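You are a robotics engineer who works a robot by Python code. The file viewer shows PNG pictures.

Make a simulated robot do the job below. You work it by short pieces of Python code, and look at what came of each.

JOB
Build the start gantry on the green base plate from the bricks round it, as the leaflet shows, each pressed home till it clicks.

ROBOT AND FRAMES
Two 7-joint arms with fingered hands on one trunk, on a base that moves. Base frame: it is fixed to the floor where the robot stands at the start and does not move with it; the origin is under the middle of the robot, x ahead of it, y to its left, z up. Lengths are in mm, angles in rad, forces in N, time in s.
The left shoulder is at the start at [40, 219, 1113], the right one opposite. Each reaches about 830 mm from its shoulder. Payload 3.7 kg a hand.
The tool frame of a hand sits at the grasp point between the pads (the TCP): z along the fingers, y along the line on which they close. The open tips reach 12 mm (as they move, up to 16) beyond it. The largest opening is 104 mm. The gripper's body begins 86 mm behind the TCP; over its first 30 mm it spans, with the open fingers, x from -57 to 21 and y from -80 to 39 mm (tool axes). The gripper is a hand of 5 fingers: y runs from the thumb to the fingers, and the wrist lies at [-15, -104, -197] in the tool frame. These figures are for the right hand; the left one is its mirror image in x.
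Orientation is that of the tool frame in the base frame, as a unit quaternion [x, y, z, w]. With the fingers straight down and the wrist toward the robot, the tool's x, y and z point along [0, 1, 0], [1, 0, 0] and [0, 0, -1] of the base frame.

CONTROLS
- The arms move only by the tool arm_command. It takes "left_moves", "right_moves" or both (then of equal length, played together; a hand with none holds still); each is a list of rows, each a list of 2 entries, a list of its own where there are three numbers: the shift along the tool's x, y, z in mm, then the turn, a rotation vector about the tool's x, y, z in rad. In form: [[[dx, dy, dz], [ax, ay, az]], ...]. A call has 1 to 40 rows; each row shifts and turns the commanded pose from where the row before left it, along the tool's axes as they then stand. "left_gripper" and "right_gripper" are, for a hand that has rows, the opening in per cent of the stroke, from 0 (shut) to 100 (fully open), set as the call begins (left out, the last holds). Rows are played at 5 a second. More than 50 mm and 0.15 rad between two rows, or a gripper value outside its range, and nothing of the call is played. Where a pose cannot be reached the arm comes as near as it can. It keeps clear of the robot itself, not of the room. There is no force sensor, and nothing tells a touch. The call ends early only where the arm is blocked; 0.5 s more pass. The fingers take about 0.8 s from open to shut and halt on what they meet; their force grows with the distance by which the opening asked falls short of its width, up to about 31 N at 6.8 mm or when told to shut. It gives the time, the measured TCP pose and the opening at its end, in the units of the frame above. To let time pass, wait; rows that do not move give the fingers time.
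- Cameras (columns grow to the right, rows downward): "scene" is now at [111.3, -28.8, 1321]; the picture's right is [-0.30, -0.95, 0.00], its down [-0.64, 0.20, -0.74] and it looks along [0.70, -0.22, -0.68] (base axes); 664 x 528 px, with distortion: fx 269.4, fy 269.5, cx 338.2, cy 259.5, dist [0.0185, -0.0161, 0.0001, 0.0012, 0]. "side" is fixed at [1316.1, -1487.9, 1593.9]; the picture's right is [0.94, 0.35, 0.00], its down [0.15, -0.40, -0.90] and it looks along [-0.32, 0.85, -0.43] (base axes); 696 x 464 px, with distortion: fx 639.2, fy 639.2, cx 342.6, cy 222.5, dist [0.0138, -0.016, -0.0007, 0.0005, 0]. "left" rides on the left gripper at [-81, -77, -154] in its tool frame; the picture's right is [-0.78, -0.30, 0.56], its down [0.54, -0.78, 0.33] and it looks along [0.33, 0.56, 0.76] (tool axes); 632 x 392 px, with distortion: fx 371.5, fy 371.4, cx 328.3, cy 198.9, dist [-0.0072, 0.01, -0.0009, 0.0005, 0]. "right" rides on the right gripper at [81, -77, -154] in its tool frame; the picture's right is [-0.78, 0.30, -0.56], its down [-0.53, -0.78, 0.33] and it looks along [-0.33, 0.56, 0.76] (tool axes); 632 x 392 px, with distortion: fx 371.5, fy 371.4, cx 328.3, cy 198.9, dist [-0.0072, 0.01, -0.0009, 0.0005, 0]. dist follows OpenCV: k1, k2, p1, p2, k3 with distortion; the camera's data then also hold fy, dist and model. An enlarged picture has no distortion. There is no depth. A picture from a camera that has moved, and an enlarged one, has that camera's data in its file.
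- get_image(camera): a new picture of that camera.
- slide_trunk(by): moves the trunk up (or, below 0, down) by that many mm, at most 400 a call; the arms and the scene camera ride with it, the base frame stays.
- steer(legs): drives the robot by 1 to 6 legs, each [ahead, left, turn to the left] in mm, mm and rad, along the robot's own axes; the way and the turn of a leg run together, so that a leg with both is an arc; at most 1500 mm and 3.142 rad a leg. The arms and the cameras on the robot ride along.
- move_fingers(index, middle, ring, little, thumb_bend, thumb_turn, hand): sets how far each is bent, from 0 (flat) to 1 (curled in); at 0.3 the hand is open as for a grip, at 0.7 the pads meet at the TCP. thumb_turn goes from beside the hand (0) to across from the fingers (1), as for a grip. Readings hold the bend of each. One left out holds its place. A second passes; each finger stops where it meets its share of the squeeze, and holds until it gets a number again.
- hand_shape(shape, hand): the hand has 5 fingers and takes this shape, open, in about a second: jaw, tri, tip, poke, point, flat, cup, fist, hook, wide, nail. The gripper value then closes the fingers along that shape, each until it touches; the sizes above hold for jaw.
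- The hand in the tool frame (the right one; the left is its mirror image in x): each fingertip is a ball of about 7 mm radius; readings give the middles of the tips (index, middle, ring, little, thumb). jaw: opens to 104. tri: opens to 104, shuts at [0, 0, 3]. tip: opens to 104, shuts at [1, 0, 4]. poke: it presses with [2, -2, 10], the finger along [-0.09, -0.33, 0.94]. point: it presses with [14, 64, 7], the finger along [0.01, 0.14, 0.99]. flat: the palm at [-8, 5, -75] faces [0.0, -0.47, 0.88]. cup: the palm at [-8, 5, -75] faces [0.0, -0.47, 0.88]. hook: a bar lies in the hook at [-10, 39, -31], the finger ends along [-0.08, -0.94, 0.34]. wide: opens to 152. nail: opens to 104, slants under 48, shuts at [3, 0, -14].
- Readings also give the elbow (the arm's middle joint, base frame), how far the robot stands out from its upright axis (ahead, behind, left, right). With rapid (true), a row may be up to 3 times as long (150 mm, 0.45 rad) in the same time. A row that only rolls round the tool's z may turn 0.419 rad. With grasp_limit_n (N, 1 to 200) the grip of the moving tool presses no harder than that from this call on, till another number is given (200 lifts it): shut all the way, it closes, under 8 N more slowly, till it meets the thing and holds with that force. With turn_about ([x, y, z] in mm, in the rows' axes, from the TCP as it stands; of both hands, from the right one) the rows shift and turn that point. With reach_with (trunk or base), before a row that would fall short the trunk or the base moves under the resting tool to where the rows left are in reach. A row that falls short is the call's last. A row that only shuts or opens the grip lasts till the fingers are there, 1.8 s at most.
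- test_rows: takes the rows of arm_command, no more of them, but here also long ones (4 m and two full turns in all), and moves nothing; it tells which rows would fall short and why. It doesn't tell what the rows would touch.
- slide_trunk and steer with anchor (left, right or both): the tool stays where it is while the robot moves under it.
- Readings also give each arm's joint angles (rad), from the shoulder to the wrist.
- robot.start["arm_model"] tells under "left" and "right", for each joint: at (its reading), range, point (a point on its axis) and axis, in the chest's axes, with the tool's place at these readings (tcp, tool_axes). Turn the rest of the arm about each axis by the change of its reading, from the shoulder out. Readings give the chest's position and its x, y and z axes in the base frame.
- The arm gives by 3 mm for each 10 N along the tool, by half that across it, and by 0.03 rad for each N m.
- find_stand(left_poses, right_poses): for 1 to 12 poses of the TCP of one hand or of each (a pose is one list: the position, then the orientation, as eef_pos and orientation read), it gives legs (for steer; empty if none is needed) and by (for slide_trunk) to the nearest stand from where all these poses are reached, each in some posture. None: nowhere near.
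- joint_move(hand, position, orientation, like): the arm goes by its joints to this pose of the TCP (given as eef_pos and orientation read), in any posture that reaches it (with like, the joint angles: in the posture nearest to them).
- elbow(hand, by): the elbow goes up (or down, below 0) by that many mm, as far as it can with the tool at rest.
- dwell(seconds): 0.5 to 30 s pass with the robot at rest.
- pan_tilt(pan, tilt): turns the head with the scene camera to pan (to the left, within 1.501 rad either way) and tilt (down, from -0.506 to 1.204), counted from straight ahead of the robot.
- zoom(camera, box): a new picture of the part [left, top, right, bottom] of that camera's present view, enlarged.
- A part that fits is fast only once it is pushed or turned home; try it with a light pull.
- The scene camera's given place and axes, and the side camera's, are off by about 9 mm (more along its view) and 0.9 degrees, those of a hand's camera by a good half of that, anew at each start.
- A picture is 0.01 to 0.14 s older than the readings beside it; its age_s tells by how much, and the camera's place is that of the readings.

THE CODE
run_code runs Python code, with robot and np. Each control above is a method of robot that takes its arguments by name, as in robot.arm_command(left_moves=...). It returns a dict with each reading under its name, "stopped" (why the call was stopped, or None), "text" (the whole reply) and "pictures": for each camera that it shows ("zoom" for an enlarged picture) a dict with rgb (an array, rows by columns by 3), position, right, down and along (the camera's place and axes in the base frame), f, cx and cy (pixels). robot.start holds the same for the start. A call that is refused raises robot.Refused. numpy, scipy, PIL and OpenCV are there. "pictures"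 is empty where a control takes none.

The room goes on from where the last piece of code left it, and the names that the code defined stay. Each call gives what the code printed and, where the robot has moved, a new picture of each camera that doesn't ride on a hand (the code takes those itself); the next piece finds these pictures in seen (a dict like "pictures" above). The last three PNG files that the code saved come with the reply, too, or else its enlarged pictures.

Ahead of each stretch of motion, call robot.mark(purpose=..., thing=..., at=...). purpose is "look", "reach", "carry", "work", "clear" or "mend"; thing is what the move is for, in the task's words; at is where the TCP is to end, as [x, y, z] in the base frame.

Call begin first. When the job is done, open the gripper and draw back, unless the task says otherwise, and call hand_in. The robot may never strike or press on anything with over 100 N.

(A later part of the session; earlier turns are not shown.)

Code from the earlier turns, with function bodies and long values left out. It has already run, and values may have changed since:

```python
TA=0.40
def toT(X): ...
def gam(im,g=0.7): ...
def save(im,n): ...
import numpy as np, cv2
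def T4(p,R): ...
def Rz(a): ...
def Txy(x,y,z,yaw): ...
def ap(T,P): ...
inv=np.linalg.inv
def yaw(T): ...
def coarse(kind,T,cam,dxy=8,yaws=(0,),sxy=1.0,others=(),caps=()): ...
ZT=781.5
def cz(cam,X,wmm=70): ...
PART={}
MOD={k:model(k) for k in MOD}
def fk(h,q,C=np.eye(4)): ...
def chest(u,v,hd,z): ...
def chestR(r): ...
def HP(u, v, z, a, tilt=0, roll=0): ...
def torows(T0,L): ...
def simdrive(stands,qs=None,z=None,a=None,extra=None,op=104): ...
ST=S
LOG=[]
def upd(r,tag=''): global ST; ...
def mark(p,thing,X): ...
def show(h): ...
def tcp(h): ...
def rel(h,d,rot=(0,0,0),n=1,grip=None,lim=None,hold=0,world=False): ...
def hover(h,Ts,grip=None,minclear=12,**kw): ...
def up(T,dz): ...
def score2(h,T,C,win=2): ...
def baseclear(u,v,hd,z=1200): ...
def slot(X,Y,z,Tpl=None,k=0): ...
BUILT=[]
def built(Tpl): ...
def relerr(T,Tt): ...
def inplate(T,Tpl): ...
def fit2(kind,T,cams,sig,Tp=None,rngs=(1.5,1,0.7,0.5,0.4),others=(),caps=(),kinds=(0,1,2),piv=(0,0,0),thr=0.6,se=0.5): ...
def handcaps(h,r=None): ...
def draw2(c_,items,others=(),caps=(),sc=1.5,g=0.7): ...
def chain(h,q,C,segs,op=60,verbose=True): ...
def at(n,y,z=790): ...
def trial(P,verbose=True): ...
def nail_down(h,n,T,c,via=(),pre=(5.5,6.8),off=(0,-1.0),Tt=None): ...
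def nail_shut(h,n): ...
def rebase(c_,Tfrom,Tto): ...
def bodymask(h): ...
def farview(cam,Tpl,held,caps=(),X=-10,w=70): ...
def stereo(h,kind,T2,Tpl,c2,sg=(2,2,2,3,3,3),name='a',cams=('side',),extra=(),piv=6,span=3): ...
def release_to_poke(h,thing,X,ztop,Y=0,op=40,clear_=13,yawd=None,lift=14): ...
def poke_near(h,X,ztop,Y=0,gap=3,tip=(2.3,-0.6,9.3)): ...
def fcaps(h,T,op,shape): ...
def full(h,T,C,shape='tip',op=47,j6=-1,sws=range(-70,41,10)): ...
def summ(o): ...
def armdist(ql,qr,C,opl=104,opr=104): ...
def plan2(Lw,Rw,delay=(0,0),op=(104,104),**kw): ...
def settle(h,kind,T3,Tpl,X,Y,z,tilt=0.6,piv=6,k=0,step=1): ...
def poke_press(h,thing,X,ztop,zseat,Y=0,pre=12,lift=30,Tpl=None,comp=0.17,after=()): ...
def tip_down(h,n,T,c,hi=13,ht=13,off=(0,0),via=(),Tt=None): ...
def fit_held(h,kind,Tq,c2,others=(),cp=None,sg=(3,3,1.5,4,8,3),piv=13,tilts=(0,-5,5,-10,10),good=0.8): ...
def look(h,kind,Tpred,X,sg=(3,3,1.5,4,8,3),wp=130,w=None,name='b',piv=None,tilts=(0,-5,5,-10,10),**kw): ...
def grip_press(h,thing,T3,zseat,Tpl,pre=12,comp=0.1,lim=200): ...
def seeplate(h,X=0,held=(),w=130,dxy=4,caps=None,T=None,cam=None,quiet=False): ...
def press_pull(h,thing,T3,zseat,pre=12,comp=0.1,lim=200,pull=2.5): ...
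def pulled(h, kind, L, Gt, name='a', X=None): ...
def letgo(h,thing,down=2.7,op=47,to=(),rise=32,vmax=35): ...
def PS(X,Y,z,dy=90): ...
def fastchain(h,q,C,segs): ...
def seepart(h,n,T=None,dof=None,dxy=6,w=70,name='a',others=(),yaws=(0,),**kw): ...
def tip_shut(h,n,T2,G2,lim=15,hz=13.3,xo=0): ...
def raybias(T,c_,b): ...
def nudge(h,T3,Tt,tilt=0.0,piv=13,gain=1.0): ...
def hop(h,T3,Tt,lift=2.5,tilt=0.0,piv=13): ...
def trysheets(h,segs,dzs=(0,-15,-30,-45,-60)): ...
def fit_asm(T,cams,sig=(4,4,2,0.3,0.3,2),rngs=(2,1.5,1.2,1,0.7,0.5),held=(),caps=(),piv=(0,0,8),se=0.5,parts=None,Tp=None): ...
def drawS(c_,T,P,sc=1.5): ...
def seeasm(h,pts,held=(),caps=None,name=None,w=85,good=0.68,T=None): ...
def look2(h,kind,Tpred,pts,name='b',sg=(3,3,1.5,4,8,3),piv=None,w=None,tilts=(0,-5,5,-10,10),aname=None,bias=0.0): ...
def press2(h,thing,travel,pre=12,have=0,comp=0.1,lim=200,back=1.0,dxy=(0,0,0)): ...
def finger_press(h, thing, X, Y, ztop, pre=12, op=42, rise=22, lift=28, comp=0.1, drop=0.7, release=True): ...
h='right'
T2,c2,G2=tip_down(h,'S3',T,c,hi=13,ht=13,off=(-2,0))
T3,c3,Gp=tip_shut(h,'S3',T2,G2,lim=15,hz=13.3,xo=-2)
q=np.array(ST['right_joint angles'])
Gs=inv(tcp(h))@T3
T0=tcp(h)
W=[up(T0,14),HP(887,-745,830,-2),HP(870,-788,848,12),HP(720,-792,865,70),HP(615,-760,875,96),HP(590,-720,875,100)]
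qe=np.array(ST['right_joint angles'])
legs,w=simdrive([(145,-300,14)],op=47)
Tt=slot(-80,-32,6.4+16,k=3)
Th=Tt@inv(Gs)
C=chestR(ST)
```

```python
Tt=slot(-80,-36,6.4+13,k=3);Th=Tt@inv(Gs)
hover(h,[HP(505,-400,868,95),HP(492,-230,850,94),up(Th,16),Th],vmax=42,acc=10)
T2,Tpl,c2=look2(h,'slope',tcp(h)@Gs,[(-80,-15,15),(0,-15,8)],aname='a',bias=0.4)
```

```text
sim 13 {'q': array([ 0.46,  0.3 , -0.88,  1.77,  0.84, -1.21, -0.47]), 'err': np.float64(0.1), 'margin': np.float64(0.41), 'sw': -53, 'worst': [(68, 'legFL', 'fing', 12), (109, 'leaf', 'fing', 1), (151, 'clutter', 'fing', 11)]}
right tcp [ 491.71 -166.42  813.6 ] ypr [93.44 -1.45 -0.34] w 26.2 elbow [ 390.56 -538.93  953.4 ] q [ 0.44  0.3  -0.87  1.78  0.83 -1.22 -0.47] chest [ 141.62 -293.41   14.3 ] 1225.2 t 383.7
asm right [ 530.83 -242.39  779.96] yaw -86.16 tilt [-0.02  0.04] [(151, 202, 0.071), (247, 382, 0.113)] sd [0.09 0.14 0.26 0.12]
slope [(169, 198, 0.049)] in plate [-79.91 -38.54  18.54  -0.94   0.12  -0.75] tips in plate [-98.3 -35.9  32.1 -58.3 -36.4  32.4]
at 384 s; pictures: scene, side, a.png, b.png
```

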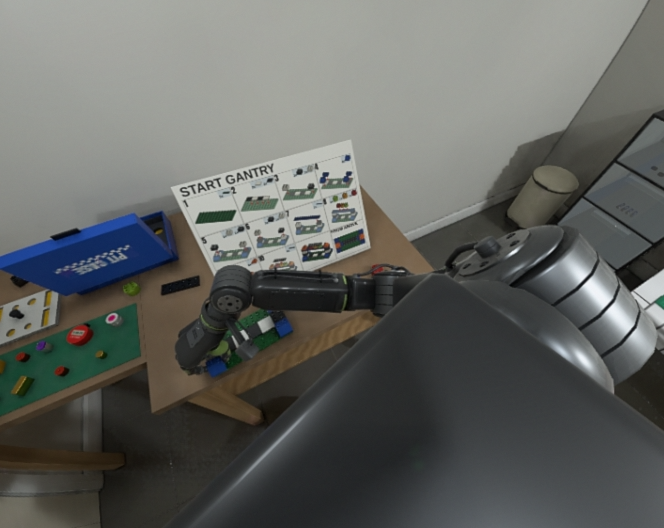

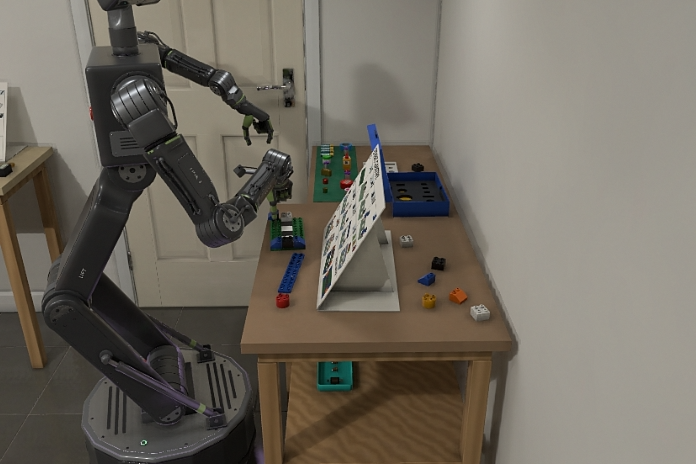

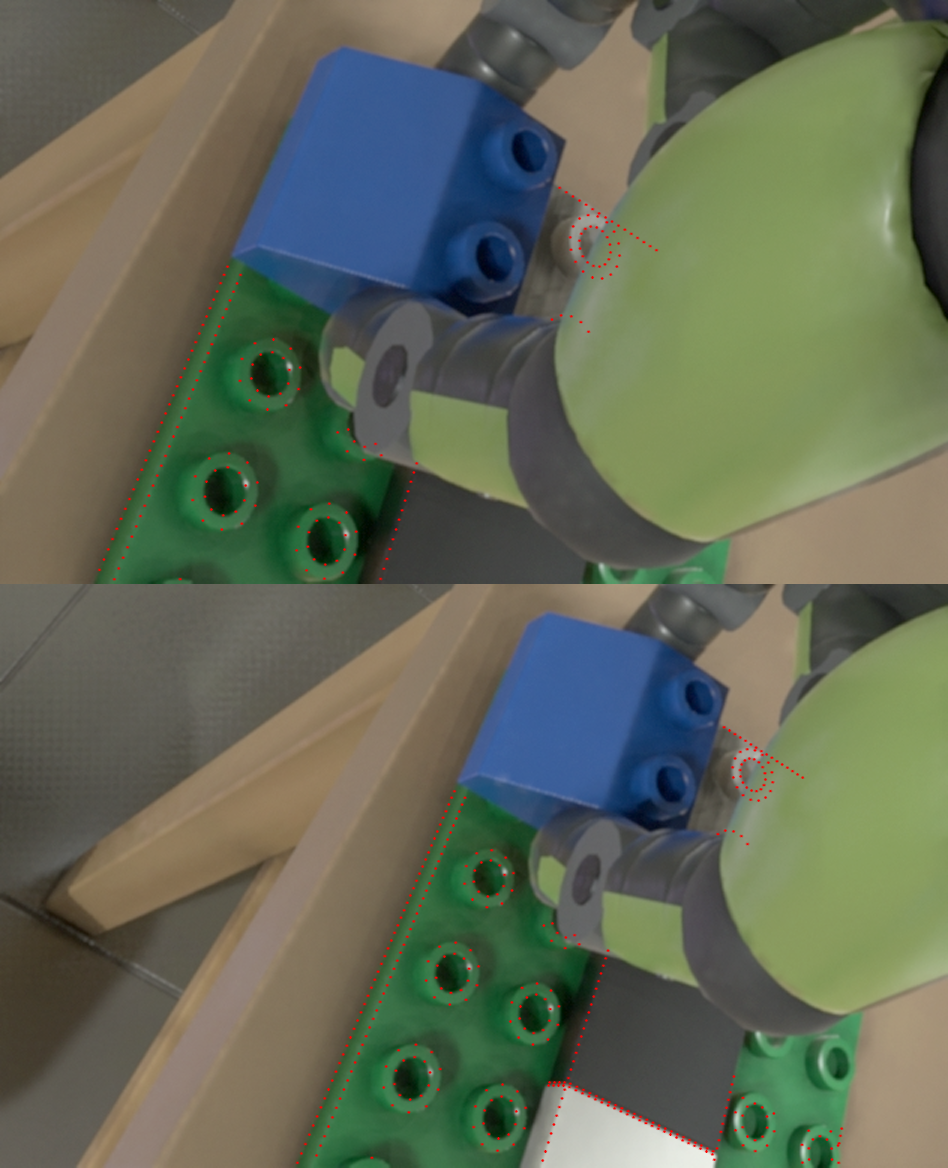

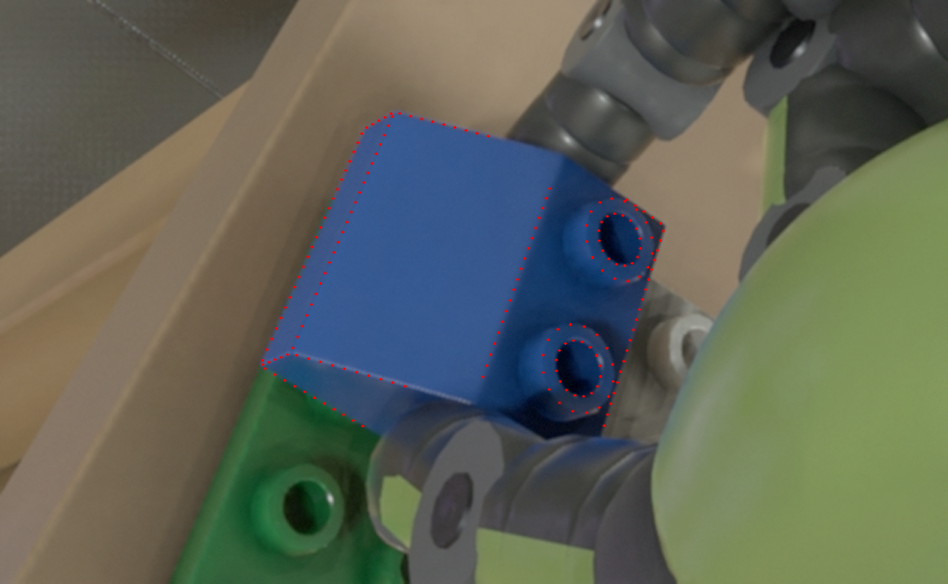

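```python
Tq=settle(h,'slope',T2,Tpl,-80,-32.1,6.4+3.0,tilt=0.6,piv=13,k=3,step=4 if False else 1)
T3,Tpl,c2=look2(h,'slope',Tq,[(-80,-15,15),(0,-15,8)],aname=None,bias=0.4)
```

```text
move [-6.16 -0.02  9.13  0.06 -0.55 -0.77]
right tcp [ 497.34 -166.95  807.5 ] ypr [94.05 -1.43 -0.93] w 26.2 elbow [ 392.78 -538.57  953.3 ] q [ 0.45  0.3  -0.87  1.75  0.84 -1.2  -0.51] chest [ 141.62 -293.41   14.3 ] 1225.2 t 384.9
asm right [ 529.77 -242.81  779.3 ] yaw -86.28 tilt [-0.1  -0.01] [(205, 258, 0.068), (288, 445, 0.107)] sd [0.09 0.09 0.21 0.1 ]
slope [(177, 198, 0.058)] in plate [-78.85 -31.89  11.68  -0.49   0.21  -0.1 ] tips in plate [-97.4 -29.4  25.  -57.4 -29.5  25.3]
at 385 s; pictures: scene, side, b.png
```

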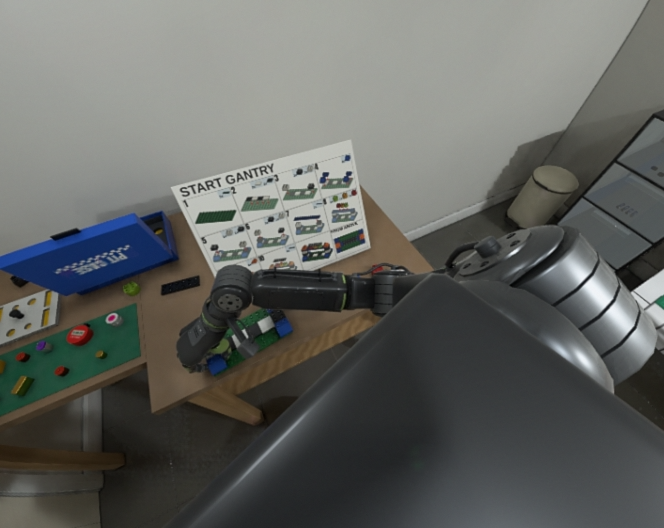

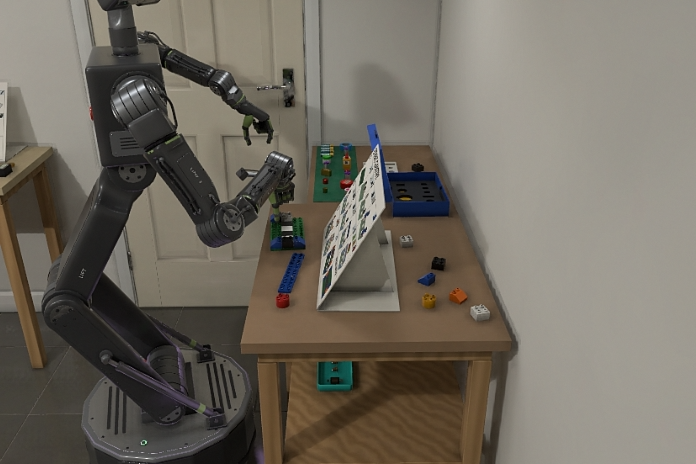

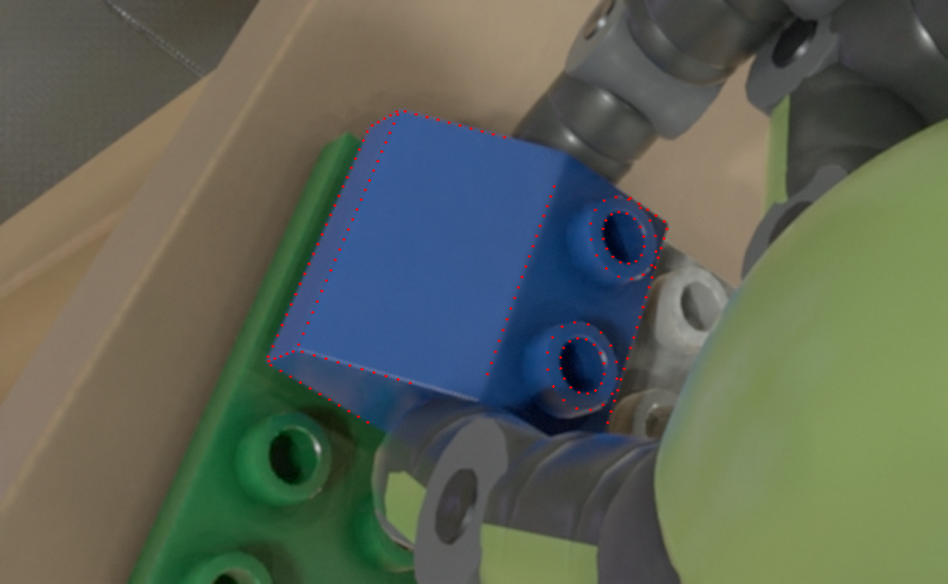

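```python
Tt=slot(-79.75,-32.05,11.68-0.5,Tpl,k=3)
Tq=hop(h,T3,Tt,lift=2.5,tilt=0.0,piv=13)
T3,Tpl,c2=look2(h,'slope',Tq,[(-80,-15,15),(0,-15,8)],aname=None,bias=0.4)
```

```text
move [ 0.27  0.94  0.52 -0.    0.   -0.1 ]
right tcp [ 497.83 -166.83  805.5 ] ypr [94.05 -1.54 -0.96] w 26.2 elbow [ 391.86 -535.36  952.6 ] q [ 0.44  0.29 -0.87  1.74  0.84 -1.19 -0.51] chest [ 141.62 -293.41   14.3 ] 1225.2 t 386.1
asm right [ 531.1  -243.28  778.89] yaw -86.13 tilt [-0.07 -0.03] [(193, 247, 0.066), (289, 434, 0.11)] sd [0.09 0.1  0.23 0.1 ]
slope [(171, 198, 0.057)] in plate [-80.14 -32.09   9.76  -0.5    0.31   0.06] tips in plate [-98.5 -29.8  23.2 -58.5 -29.9  23.4]
at 386 s; pictures: scene, side, b.png
```

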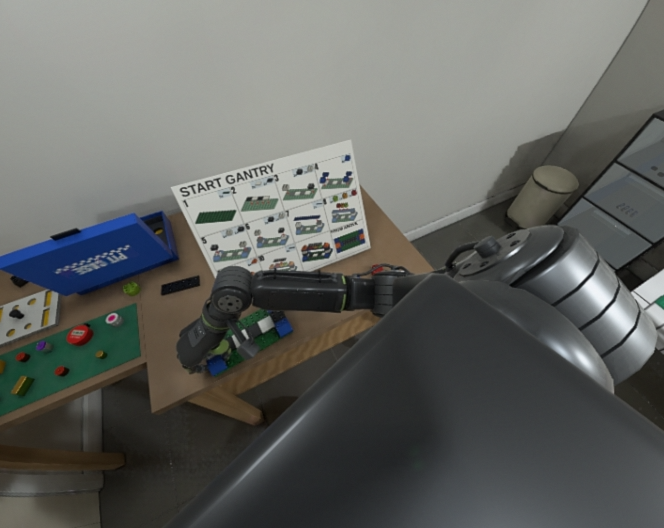

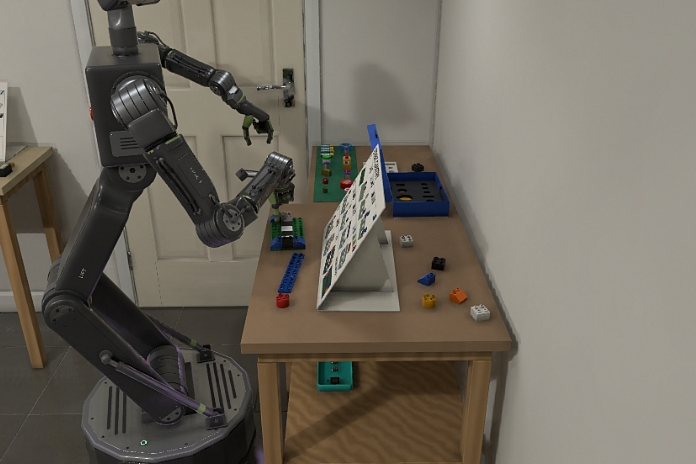

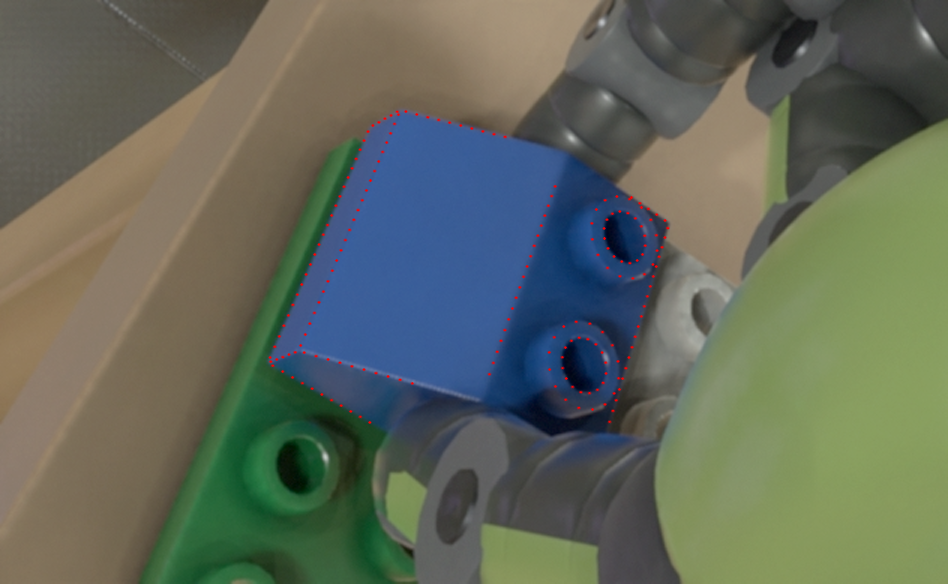

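```python
Gt=inv(tcp(h))@T3;z0=tcp(h)[2,3]
mark('work','blue slope brick',up(tcp(h),-3.4)[:3,3])
rel(h,[0,0,-3],world=True,grip=0,lim=20);dz=z0-tcp(h)[2,3];print('went',dz)
press2(h,'blue slope brick',travel=3.4-dz,pre=12.5,have=1.5+3-dz,back=-2.5)
T4_,Tp_,e=pulled(h,'slope',Txy(-80,-32,6.4,-np.pi/2),Gt,X=-50)
```

```text
went 0.8039138355667319
right tcp [ 495.31 -166.64  806.  ] ypr [94.39 -1.42 -0.94] w 22.9 elbow [ 392.21 -540.93  952.1 ] q [ 0.44  0.3  -0.87  1.75  0.84 -1.19 -0.52] chest [ 141.8  -293.49   14.3 ] 1225.1 t 389.2
plate [ 522.01 -242.19  778.44] yaw -86.82 tilt [-0.64 -4.61] [(112, 893, 0.173)]
slope [(114, 197, 0.103)] in plate [-78.74 -30.04   7.33   0.54   0.23  -0.59] tips [-96.6 -25.4  21.1 -56.8 -28.7  23.1]
at 389 s; pictures: scene, side, a.png
```

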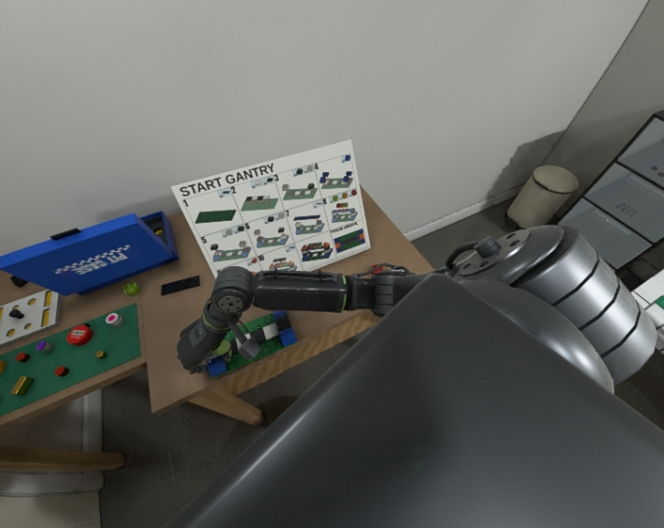

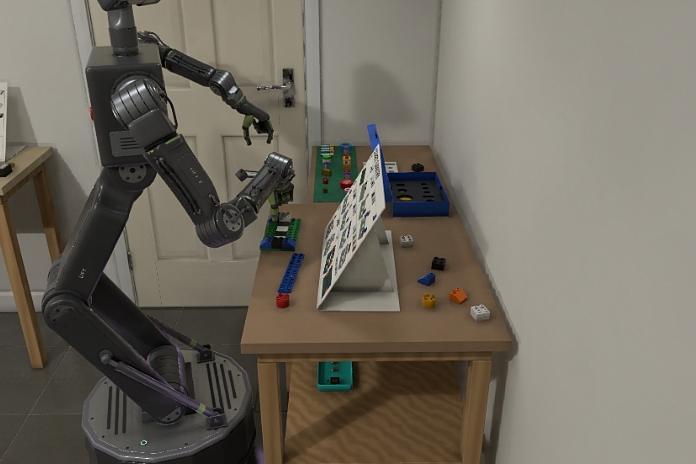

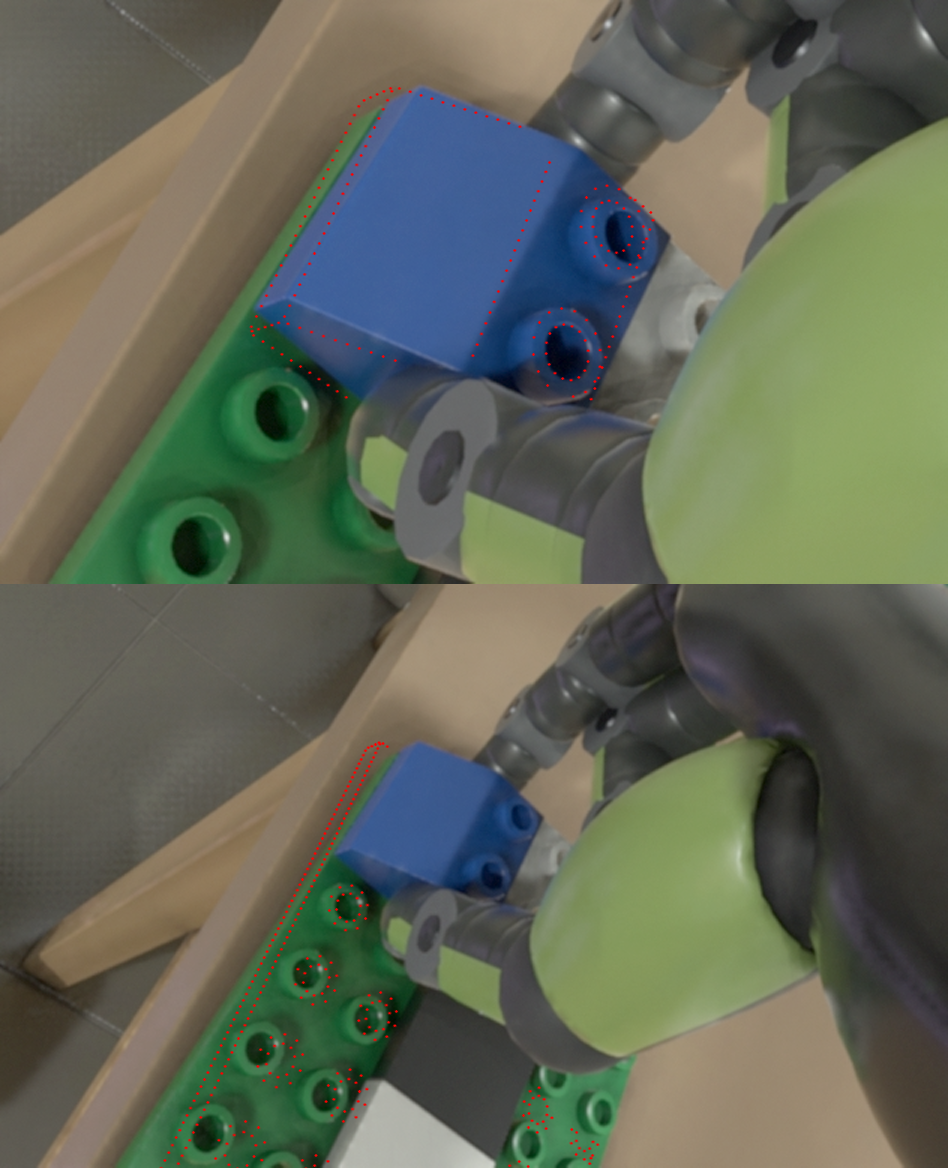

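```python
cp=handcaps(h);Tq=tcp(h)@Gt;L3=Txy(-80,-32,6.4,-np.pi/2)
c2=cz(h,ap(Tq,[0,0,10]),65);best=None
for da in (-4,-7,-10,-13):
    Ti=Tq@Txy(0,0,0,np.radians(da));Tx,st=fit_held(h,'slope',Ti,c2,built(Ti@inv(L3)),cp,(3,3,2,4,4,4),13,(0,-4,4))
    print(da,st,relerr(Tx,Tq))
    if best is None or st[0][0]>best[0]: best=(st[0][0],Tx)
Ts=best[1];Tp=Ts@inv(L3);print('plate from slope',toT(Tp[:3,3]),np.degrees(yaw(Tp)-TA),np.degrees(Tp[2,:2]))
c1=cz(h,ap(Tp,[-30,-15,8]),130);oth=built(Tp)+[('slope',Ts)]
Tc,s=coarse('green',Tp,c1,3,(0,-1,1),sxy=0.7,others=oth,caps=cp);Tp2,sp,sd=fit2('green',Tc,[c1],(3,3,3,2,2,2),rngs=(1.5,1.2,1,0.7,0.5,0.5),others=oth,caps=cp,piv=(-50,0,8))
print('plate',toT(Tp2[:3,3]),np.degrees(yaw(Tp2)-TA),np.degrees(Tp2[2,:2]),sp,'slope in plate',inplate(Ts,Tp2))
print('corners',[toT(ap(Tp2,[x,y,0])).round(1) for x in(-96,96) for y in (-48,48)])
save(np.vstack([draw2(c2,[('slope',Ts)],others=built(Tp2),caps=cp),draw2(c1,[('green',Tp2)],others=built(Tp2)+[('slope',Ts)],caps=cp)]),'a')
s_=cz('side',ap(Tp2,[0,0,10]),90);save(gam(s_['rgb'],0.6),'b')
```

```text
-4 [(174, 196, 0.048)] [ 2.32 -1.15  0.96 -0.3  -2.22 -8.59]
-7 [(172, 196, 0.052)] [ 2.32 -1.14  0.97 -0.28 -2.21 -8.62]
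-10 [(170, 195, 0.049)] [ 2.33 -1.12  0.99 -0.27 -2.19 -8.66]
-13 [(170, 195, 0.048)] [ 2.33 -1.11  1.   -0.25 -2.17 -8.69]
plate from slope [ 514.86 -247.31  781.68] -94.26462106960709 [-0.39 -2.75]
plate [ 514.71 -247.56  781.35] -94.42529489931259 [-0.55 -1.57] [(254, 941, 0.072)] slope in plate [-80.19 -31.96   7.16  -1.18  -0.16   0.15]
corners [array([ 474.3, -148.2,  783.6]), array([ 570. , -155.5,  781. ]), array([ 459.4, -339.6,  781.7]), array([ 555.1, -347. ,  779.1])]
at 389 s; pictures: a.png, b.png
```

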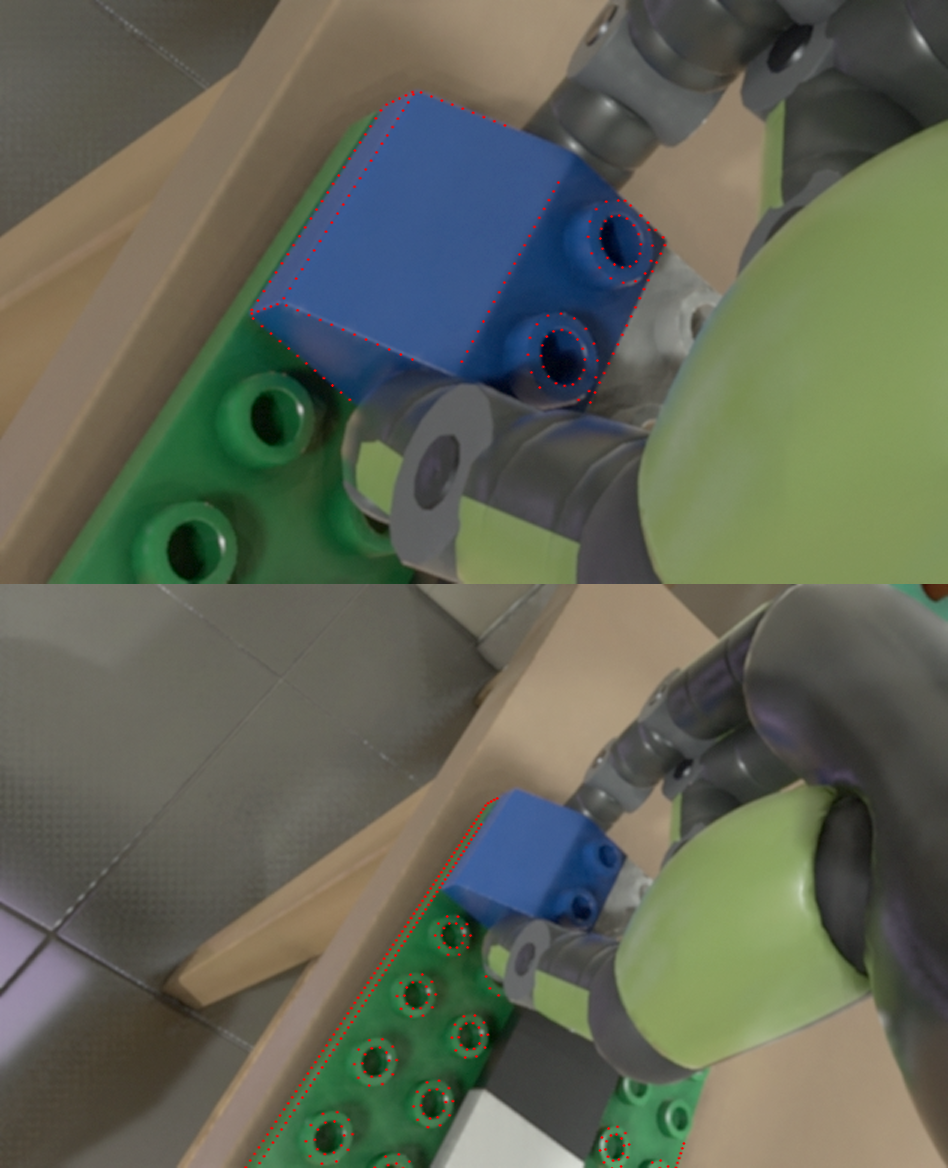

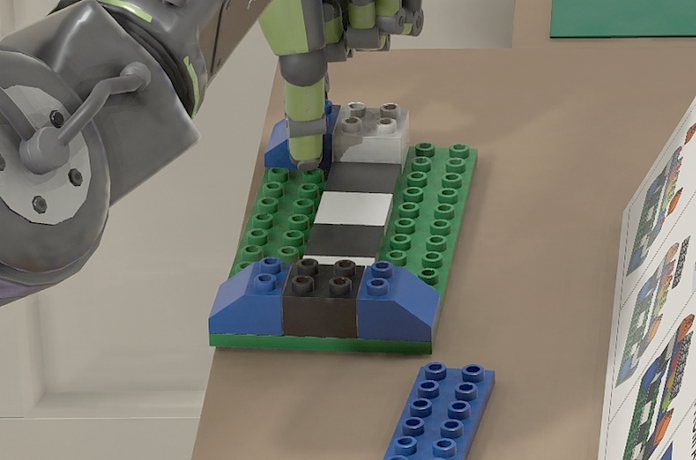

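```python
T0=tcp(h);Gt=inv(T0)@Ts
mark('mend','green base plate',up(T0,-3)[:3,3])
Rv=lambda a:T4(T0[:3,3],Rz(np.radians(a))@T0[:3,:3])
L=[Rv(1.5),Rv(4),up(Rv(6),-0.5),up(Rv(6.5),-2.7)]
upd(robot.arm_command(right_moves=torows(T0,L),right_gripper=0,grasp_limit_n=15),'go');show(h)
def refit(h,kind,Tq,L,das=(0,-4,4,-8,8),pts=None,name='a',bias=0.4):
    cp=handcaps(h);H=MOD[kind]['h'];c2=cz(h,ap(Tq,[0,0,H/2]),65);best=None
    for da in das:
        Ti=Tq@Txy(0,0,0,np.radians(da));Tx,st=fit_held(h,kind,Ti,c2,built(Ti@inv(L)),cp,(3,3,2,4,4,4),13,(0,-4,4))
        if best is None or st[0][0]>best[0]: best=(st[0][0],Tx,st)
        if st[0][0]>0.8*st[0][1]: break
    Ts=best[1];Tp=Ts@inv(L);PART['G'][1]=Txy(Tp[0,3],Tp[1,3],ZT,yaw(Tp))
    return look2(h,kind,Ts,pts,name=name,bias=bias)
T3,Tpl,c2=refit(h,'slope',tcp(h)@Gt,L3,pts=[(-80,-15,15),(0,-15,8)])
s_=cz('side',ap(Tpl,[0,0,10]),90);save(gam(s_['rgb'],0.6),'b')
```

```text
right tcp [ 496.3  -165.32  804.3 ] ypr [100.95  -1.55  -0.83] w 26.4 elbow [ 400.22 -530.97  960.4 ] q [ 0.48  0.29 -0.89  1.69  0.94 -1.21 -0.64] chest [ 141.75 -293.36   14.3 ] 1225.2 t 390.5
asm right [ 529.47 -241.78  780.83] yaw -84.81 tilt [-0.19 -0.03] [(192, 240, 0.055), (289, 421, 0.104)] sd [0.09 0.1  0.24 0.09]
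slope [(176, 199, 0.054)] in plate [-80.37 -31.98   7.26  -1.48   0.34   0.23] tips in plate [-99.2 -29.6  20.1 -58.9 -28.8  19.9]
at 390 s; pictures: scene, side, a.png, b.png
```

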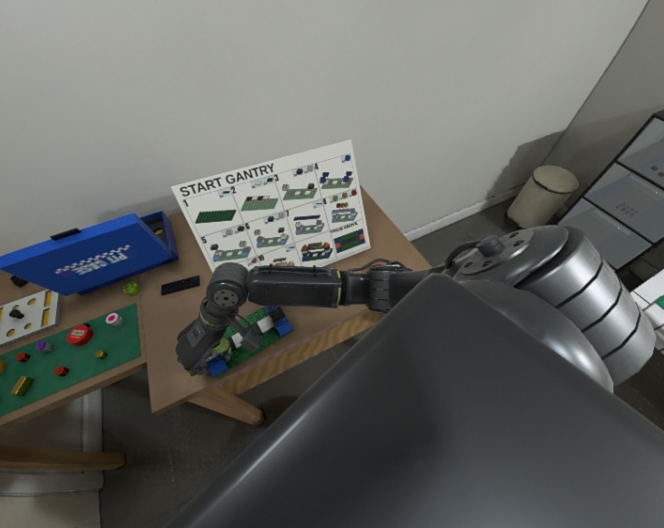

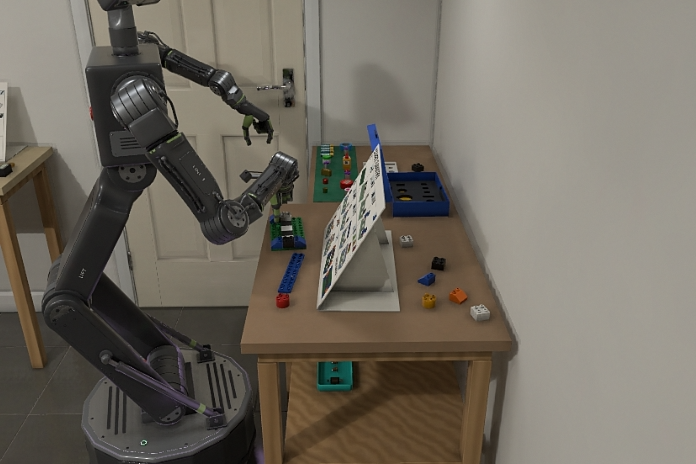

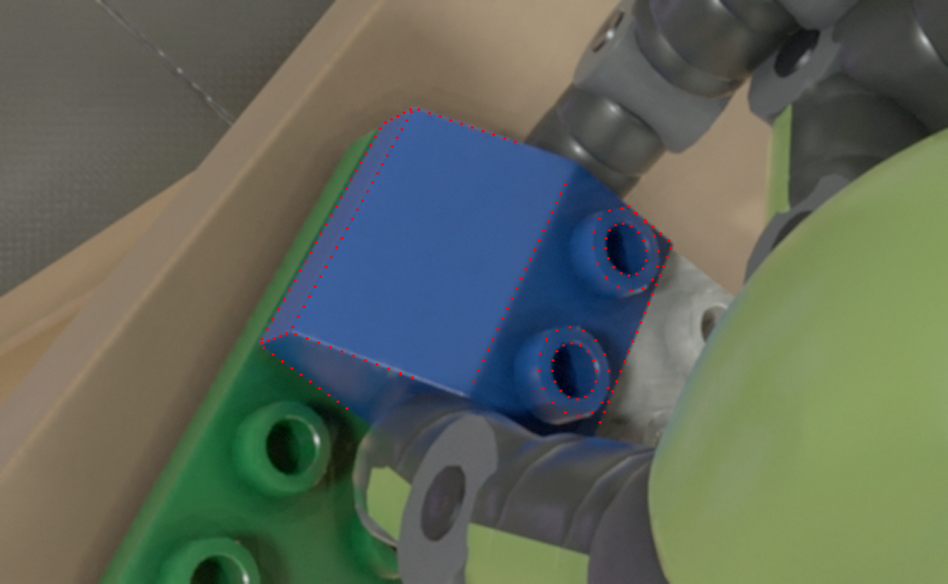

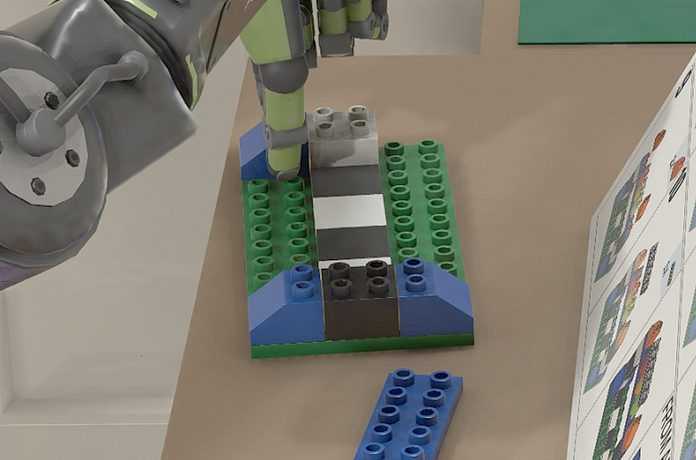

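```python
cA=cz(h,ap(Tpl,[-66,-44,7]),28);cB=cz('side',ap(Tpl,[-64,-36,12]),30);cC=cz('side',ap(Tpl,[96,0,12]),50)
save(gam(cA['rgb'],0.6),'a');save(np.vstack([gam(cB['rgb'],0.6),gam(cC['rgb'],0.6)]),'b')
for k_,(t_,r_) in enumerate(LOG[-22:]): print(t_,r_['t'],toT(np.array(r_['right_eef_pos'])),r_['right_gripper_width'])
```

```text
go 345.7 [ 823.36 -717.58  794.9 ] 44.8
rel 347.0 [ 821.35 -716.94  794.2 ] 29.1
go 348.8 [ 769.82 -745.86  844.7 ] 28.2
elbow 349.8 [ 769.79 -745.41  844.3 ] 27.5
go 354.8 [ 502.5  -332.21  807.  ] 26.6
go 355.7 [ 505.77 -326.53  805.9 ] 26.6
go 356.4 [ 508.44 -328.42  804.6 ] 26.5
rel 357.0 [ 508.11 -327.41  803.5 ] 26.6
go 359.0 [ 507.16 -328.64  799.4 ] 25.0
go 360.3 [ 506.89 -327.98  798.8 ] 48.7
go 363.9 [ 511.99 -349.57  849.7 ] 41.6
go 369.5 [ 889.97 -742.59  828.3 ] 44.5
go 371.1 [ 887.84 -717.59  795.1 ] 44.5
rel 372.6 [ 887.71 -717.64  795.2 ] 26.1
go 377.5 [ 589.66 -720.28  873.9 ] 26.4
steer 379.9 [ 499.33 -532.81  874.9 ] 26.4
go 383.7 [ 491.71 -166.42  813.6 ] 26.2
go 384.9 [ 497.34 -166.95  807.5 ] 26.2
go 386.1 [ 497.83 -166.83  805.5 ] 26.2
rel 386.9 [ 497.11 -165.45  804.7 ] 30.1
go 389.2 [ 495.31 -166.64  806.  ] 22.9
go 390.5 [ 496.3  -165.32  804.3 ] 26.4
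at 390 s; pictures: a.png, b.png
```

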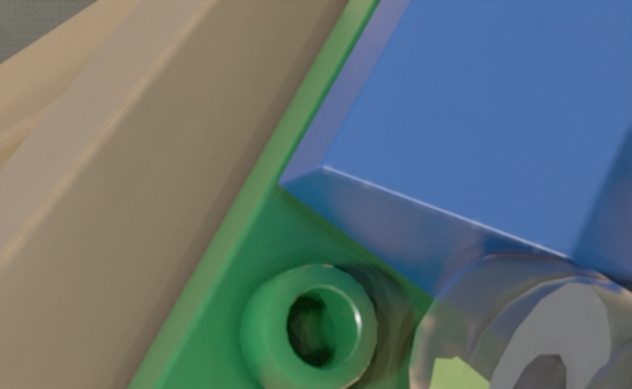

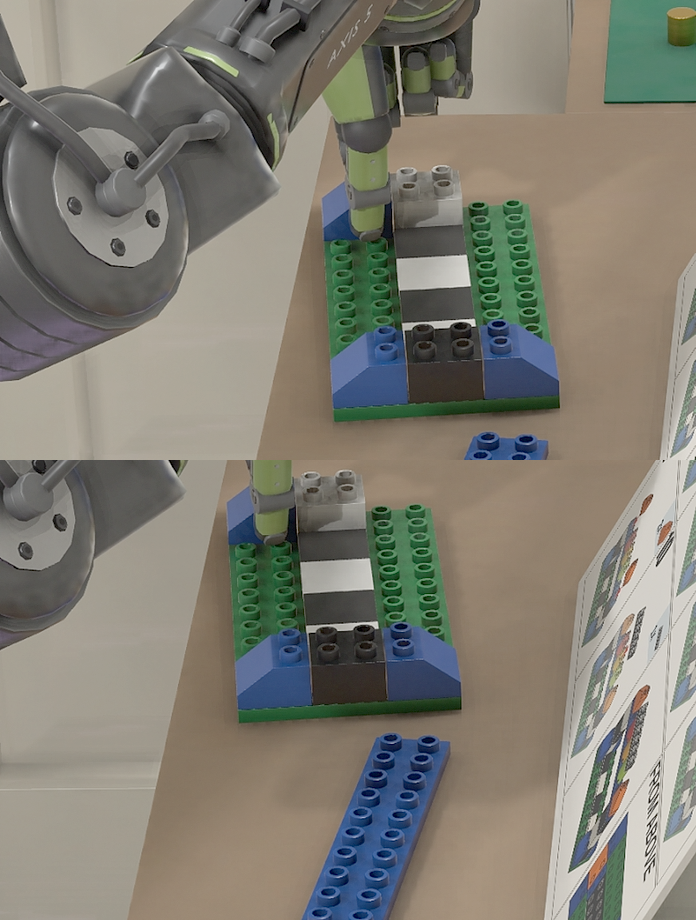

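```python
mark('clear','blue slope brick',tcp(h)[:3,3]);upd(robot.arm_command(right_moves=[[[0,0,0],[0,0,0]]],right_gripper=42,grasp_limit_n=200),'go');show(h)
T3,Tpl,c2=look2(h,'slope',T3,[(-80,-15,15),(0,-15,8)],bias=0.4,name='a')
cA=cz(h,ap(Tpl,[-66,-40,7]),28);save(gam(cA['rgb'],0.6),'b')
```

```text
right tcp [ 496.13 -167.52  804.6 ] ypr [100.81  -1.4   -0.9 ] w 43.5 elbow [ 400.22 -530.97  960.4 ] q [ 0.48  0.3  -0.89  1.7   0.94 -1.21 -0.64] chest [ 141.75 -293.36   14.3 ] 1225.2 t 392.0
asm right [ 527.67 -243.24  781.04] yaw -85.46 tilt [-0.1 -0.1] [(206, 261, 0.063), (301, 446, 0.098)] sd [0.09 0.09 0.2  0.09]
slope [(223, 244, 0.056)] in plate [-80.39 -31.93   7.03  -1.53   0.05   0.22] tips in plate [-107.9  -29.8   21.1  -49.8  -23.6   21.2]
at 392 s; pictures: scene, side, a.png, b.png
```

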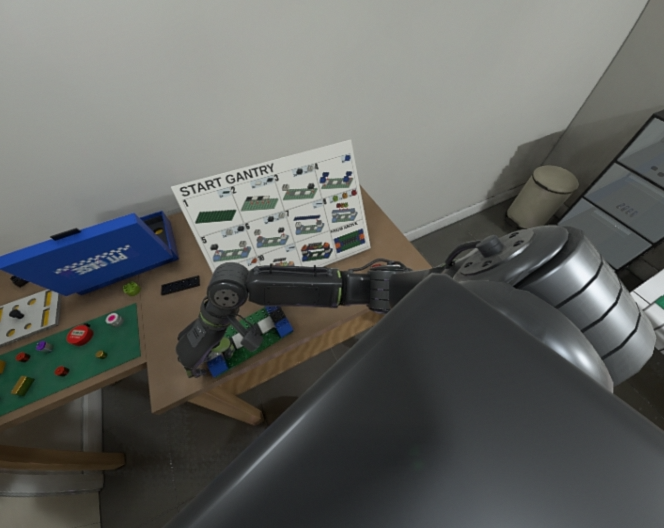

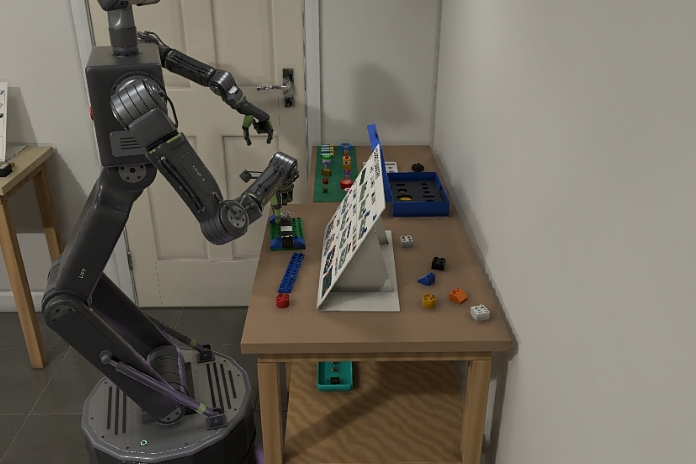

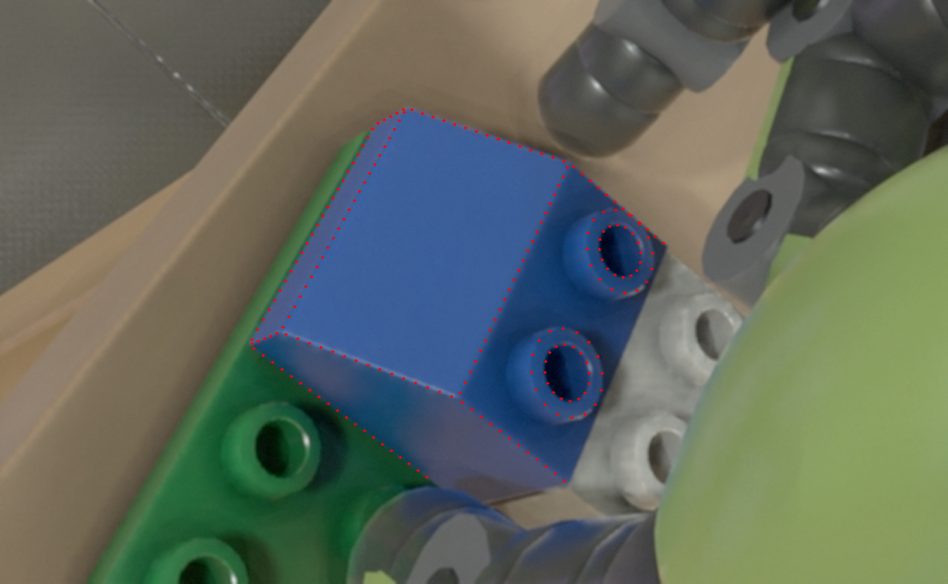

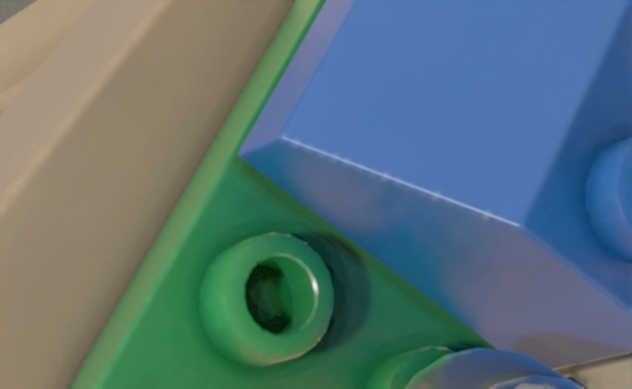

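```python
finger_press(h,'blue slope brick',-80,-32.6,25.6,pre=12.5,release=False,lift=22,drop=0.0)
T3,Tpl,c2=look2(h,'slope',slot(-80,-32,6.6,k=3),[(-70,-15,15),(0,-15,8)],bias=0.4,name='a')
cA=cz(h,ap(Tpl,[-70,-40,7]),35);save(gam(cA['rgb'],0.6),'b')
```

```text
15 0.69
right tcp [ 497.5  -193.29  837.  ] ypr [100.8   -0.01  -0.36] w 44.2 elbow [ 411.38 -553.38  969.  ] q [ 0.51  0.37 -0.86  1.82  0.98 -1.3  -0.57] chest [ 141.54 -293.6    14.3 ] 1225.2 t 395.3
asm right [ 527.   -243.33  779.37] yaw -85.37 tilt [-0.19  0.04] [(429, 528, 0.074), (611, 790, 0.081)] sd [0.06 0.06 0.14 0.05]
slope [(195, 230, 0.072)] in plate [-80.07 -32.03   6.36  -0.57  -0.12   0.03] tips in plate [-81.1 -30.8  53.2 -23.1 -24.7  54.9]
at 395 s; pictures: scene, side, a.png, b.png
```

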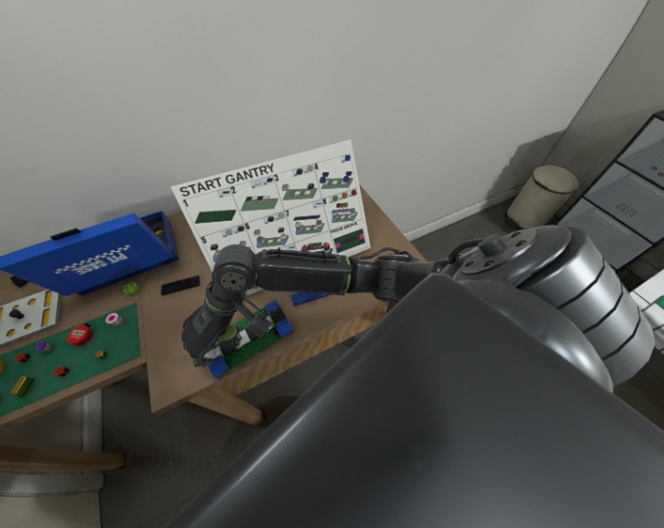

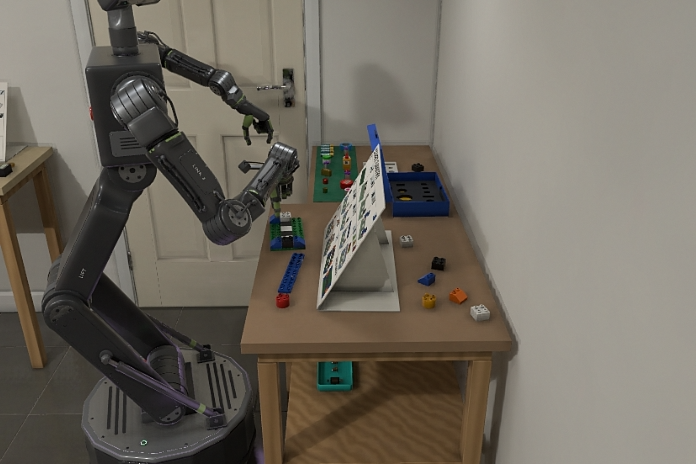

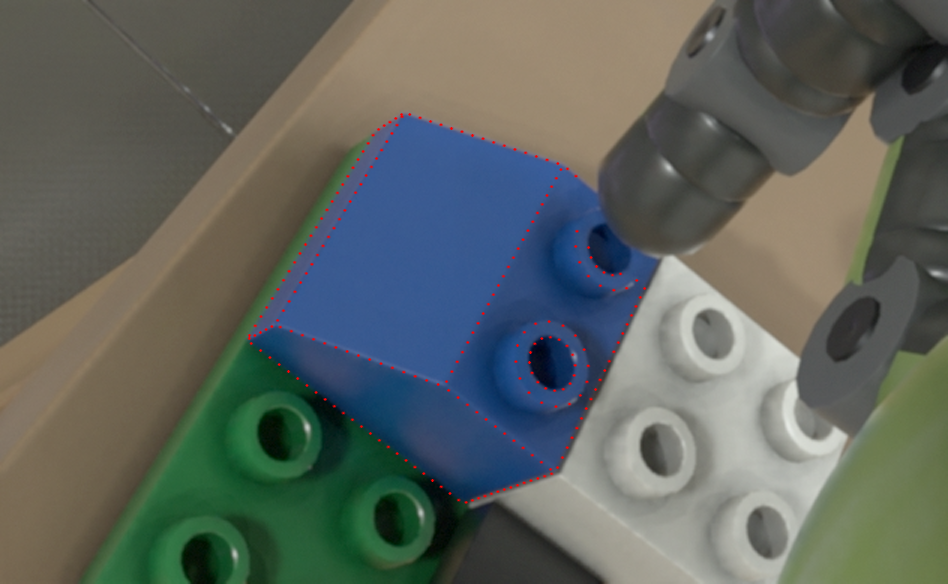

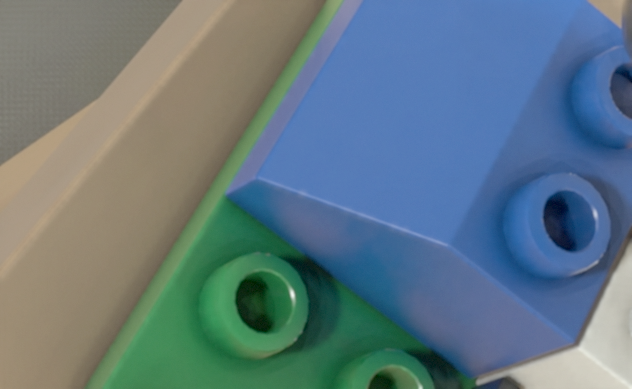

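```python
BUILT.append(('S3',Txy(-80,-32,6.4,-np.pi/2)))
Tg=at('S4',90,797);print(np.degrees(np.arctan2(Tg[1,1],Tg[0,1])-TA))
Tk=at('K2',90,797);Tw=at('W3',90,797)
res=[]
for u in (410,470,530,590):
  for v in (-1030,-1090):
    for hd in (100,110,120,130,140):
        bc=baseclear(u,v,hd,1225)
        if bc<50: continue
        C=chest(u,v,np.radians(hd),1225);o=[]
        for T in (Tg,Tk,Tw):
            s=score2('right',T,C);o.append((round(float(s[0]),2),round(s[1][1]) if s[1] else None,round(float(s[1][0][5]),2) if s[1] else None))
        print((u,v,hd),bc,o)
```

```text
-131.24685567187444
(410, -1030, 110) 52 [(-9.0, None, None), (1.39, 25, 0.4), (-9.0, None, None)]
(410, -1090, 100) 102 [(-9.0, None, None), (0.24, 0, 0.56), (-9.0, None, None)]
(410, -1090, 110) 106 [(-9.0, None, None), (0.98, -10, -0.64), (-9.0, None, None)]
(410, -1090, 120) 103 [(-9.0, None, None), (1.09, 30, -0.34), (-9.0, None, None)]
(410, -1090, 130) 104 [(-9.0, None, None), (0.87, 5, -0.52), (-9.0, None, None)]
(410, -1090, 140) 104 [(-9.0, None, None), (0.61, 0, -0.55), (-9.0, None, None)]
(470, -1090, 100) 100 [(-9.0, None, None), (1.31, -5, 0.66), (-9.0, None, None)]
(470, -1090, 110) 95 [(-9.0, None, None), (1.41, -20, -0.78), (-9.0, None, None)]
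(470, -1090, 120) 100 [(-9.0, None, None), (1.41, -15, -0.76), (-9.0, None, None)]
(470, -1090, 130) 96 [(-9.0, None, None), (1.28, -15, -0.74), (-9.0, None, None)]
(470, -1090, 140) 98 [(-9.0, None, None), (0.97, -25, -0.8), (-9.0, None, None)]
(530, -1090, 100) 98 [(-9.0, None, None), (1.1, -45, -0.96), (-9.0, None, None)]
(530, -1090, 110) 96 [(-9.0, None, None), (1.07, -45, -1.0), (-9.0, None, None)]
(530, -1090, 120) 97 [(-9.0, None, None), (1.23, -45, -1.02), (-0.19, -70, 0.8)]
(530, -1090, 130) 97 [(-0.21, -70, 2.0), (1.37, -40, -0.99), (0.38, -25, 0.7)]
(530, -1090, 140) 96 [(-0.11, -60, 2.01), (1.31, -35, -0.94), (0.63, 20, 0.44)]
(590, -1090, 100) 101 [(-9.0, None, None), (0.63, -55, -1.07), (-9.0, None, None)]
(590, -1090, 110) 107 [(-9.0, None, None), (0.63, -55, -1.11), (-9.0, None, None)]
(590, -1090, 120) 101 [(0.21, -35, 1.88), (0.75, -55, -1.13), (0.45, -60, -0.84)]
(590, -1090, 130) 104 [(0.77, 0, 1.69), (0.88, -50, -1.11), (1.15, -25, -0.73)]
(590, -1090, 140) 88 [(1.01, 15, 1.6), (1.1, -45, -1.07), (1.22, -5, -0.59)]
at 395 s; pictures: none, as the robot has not moved
```

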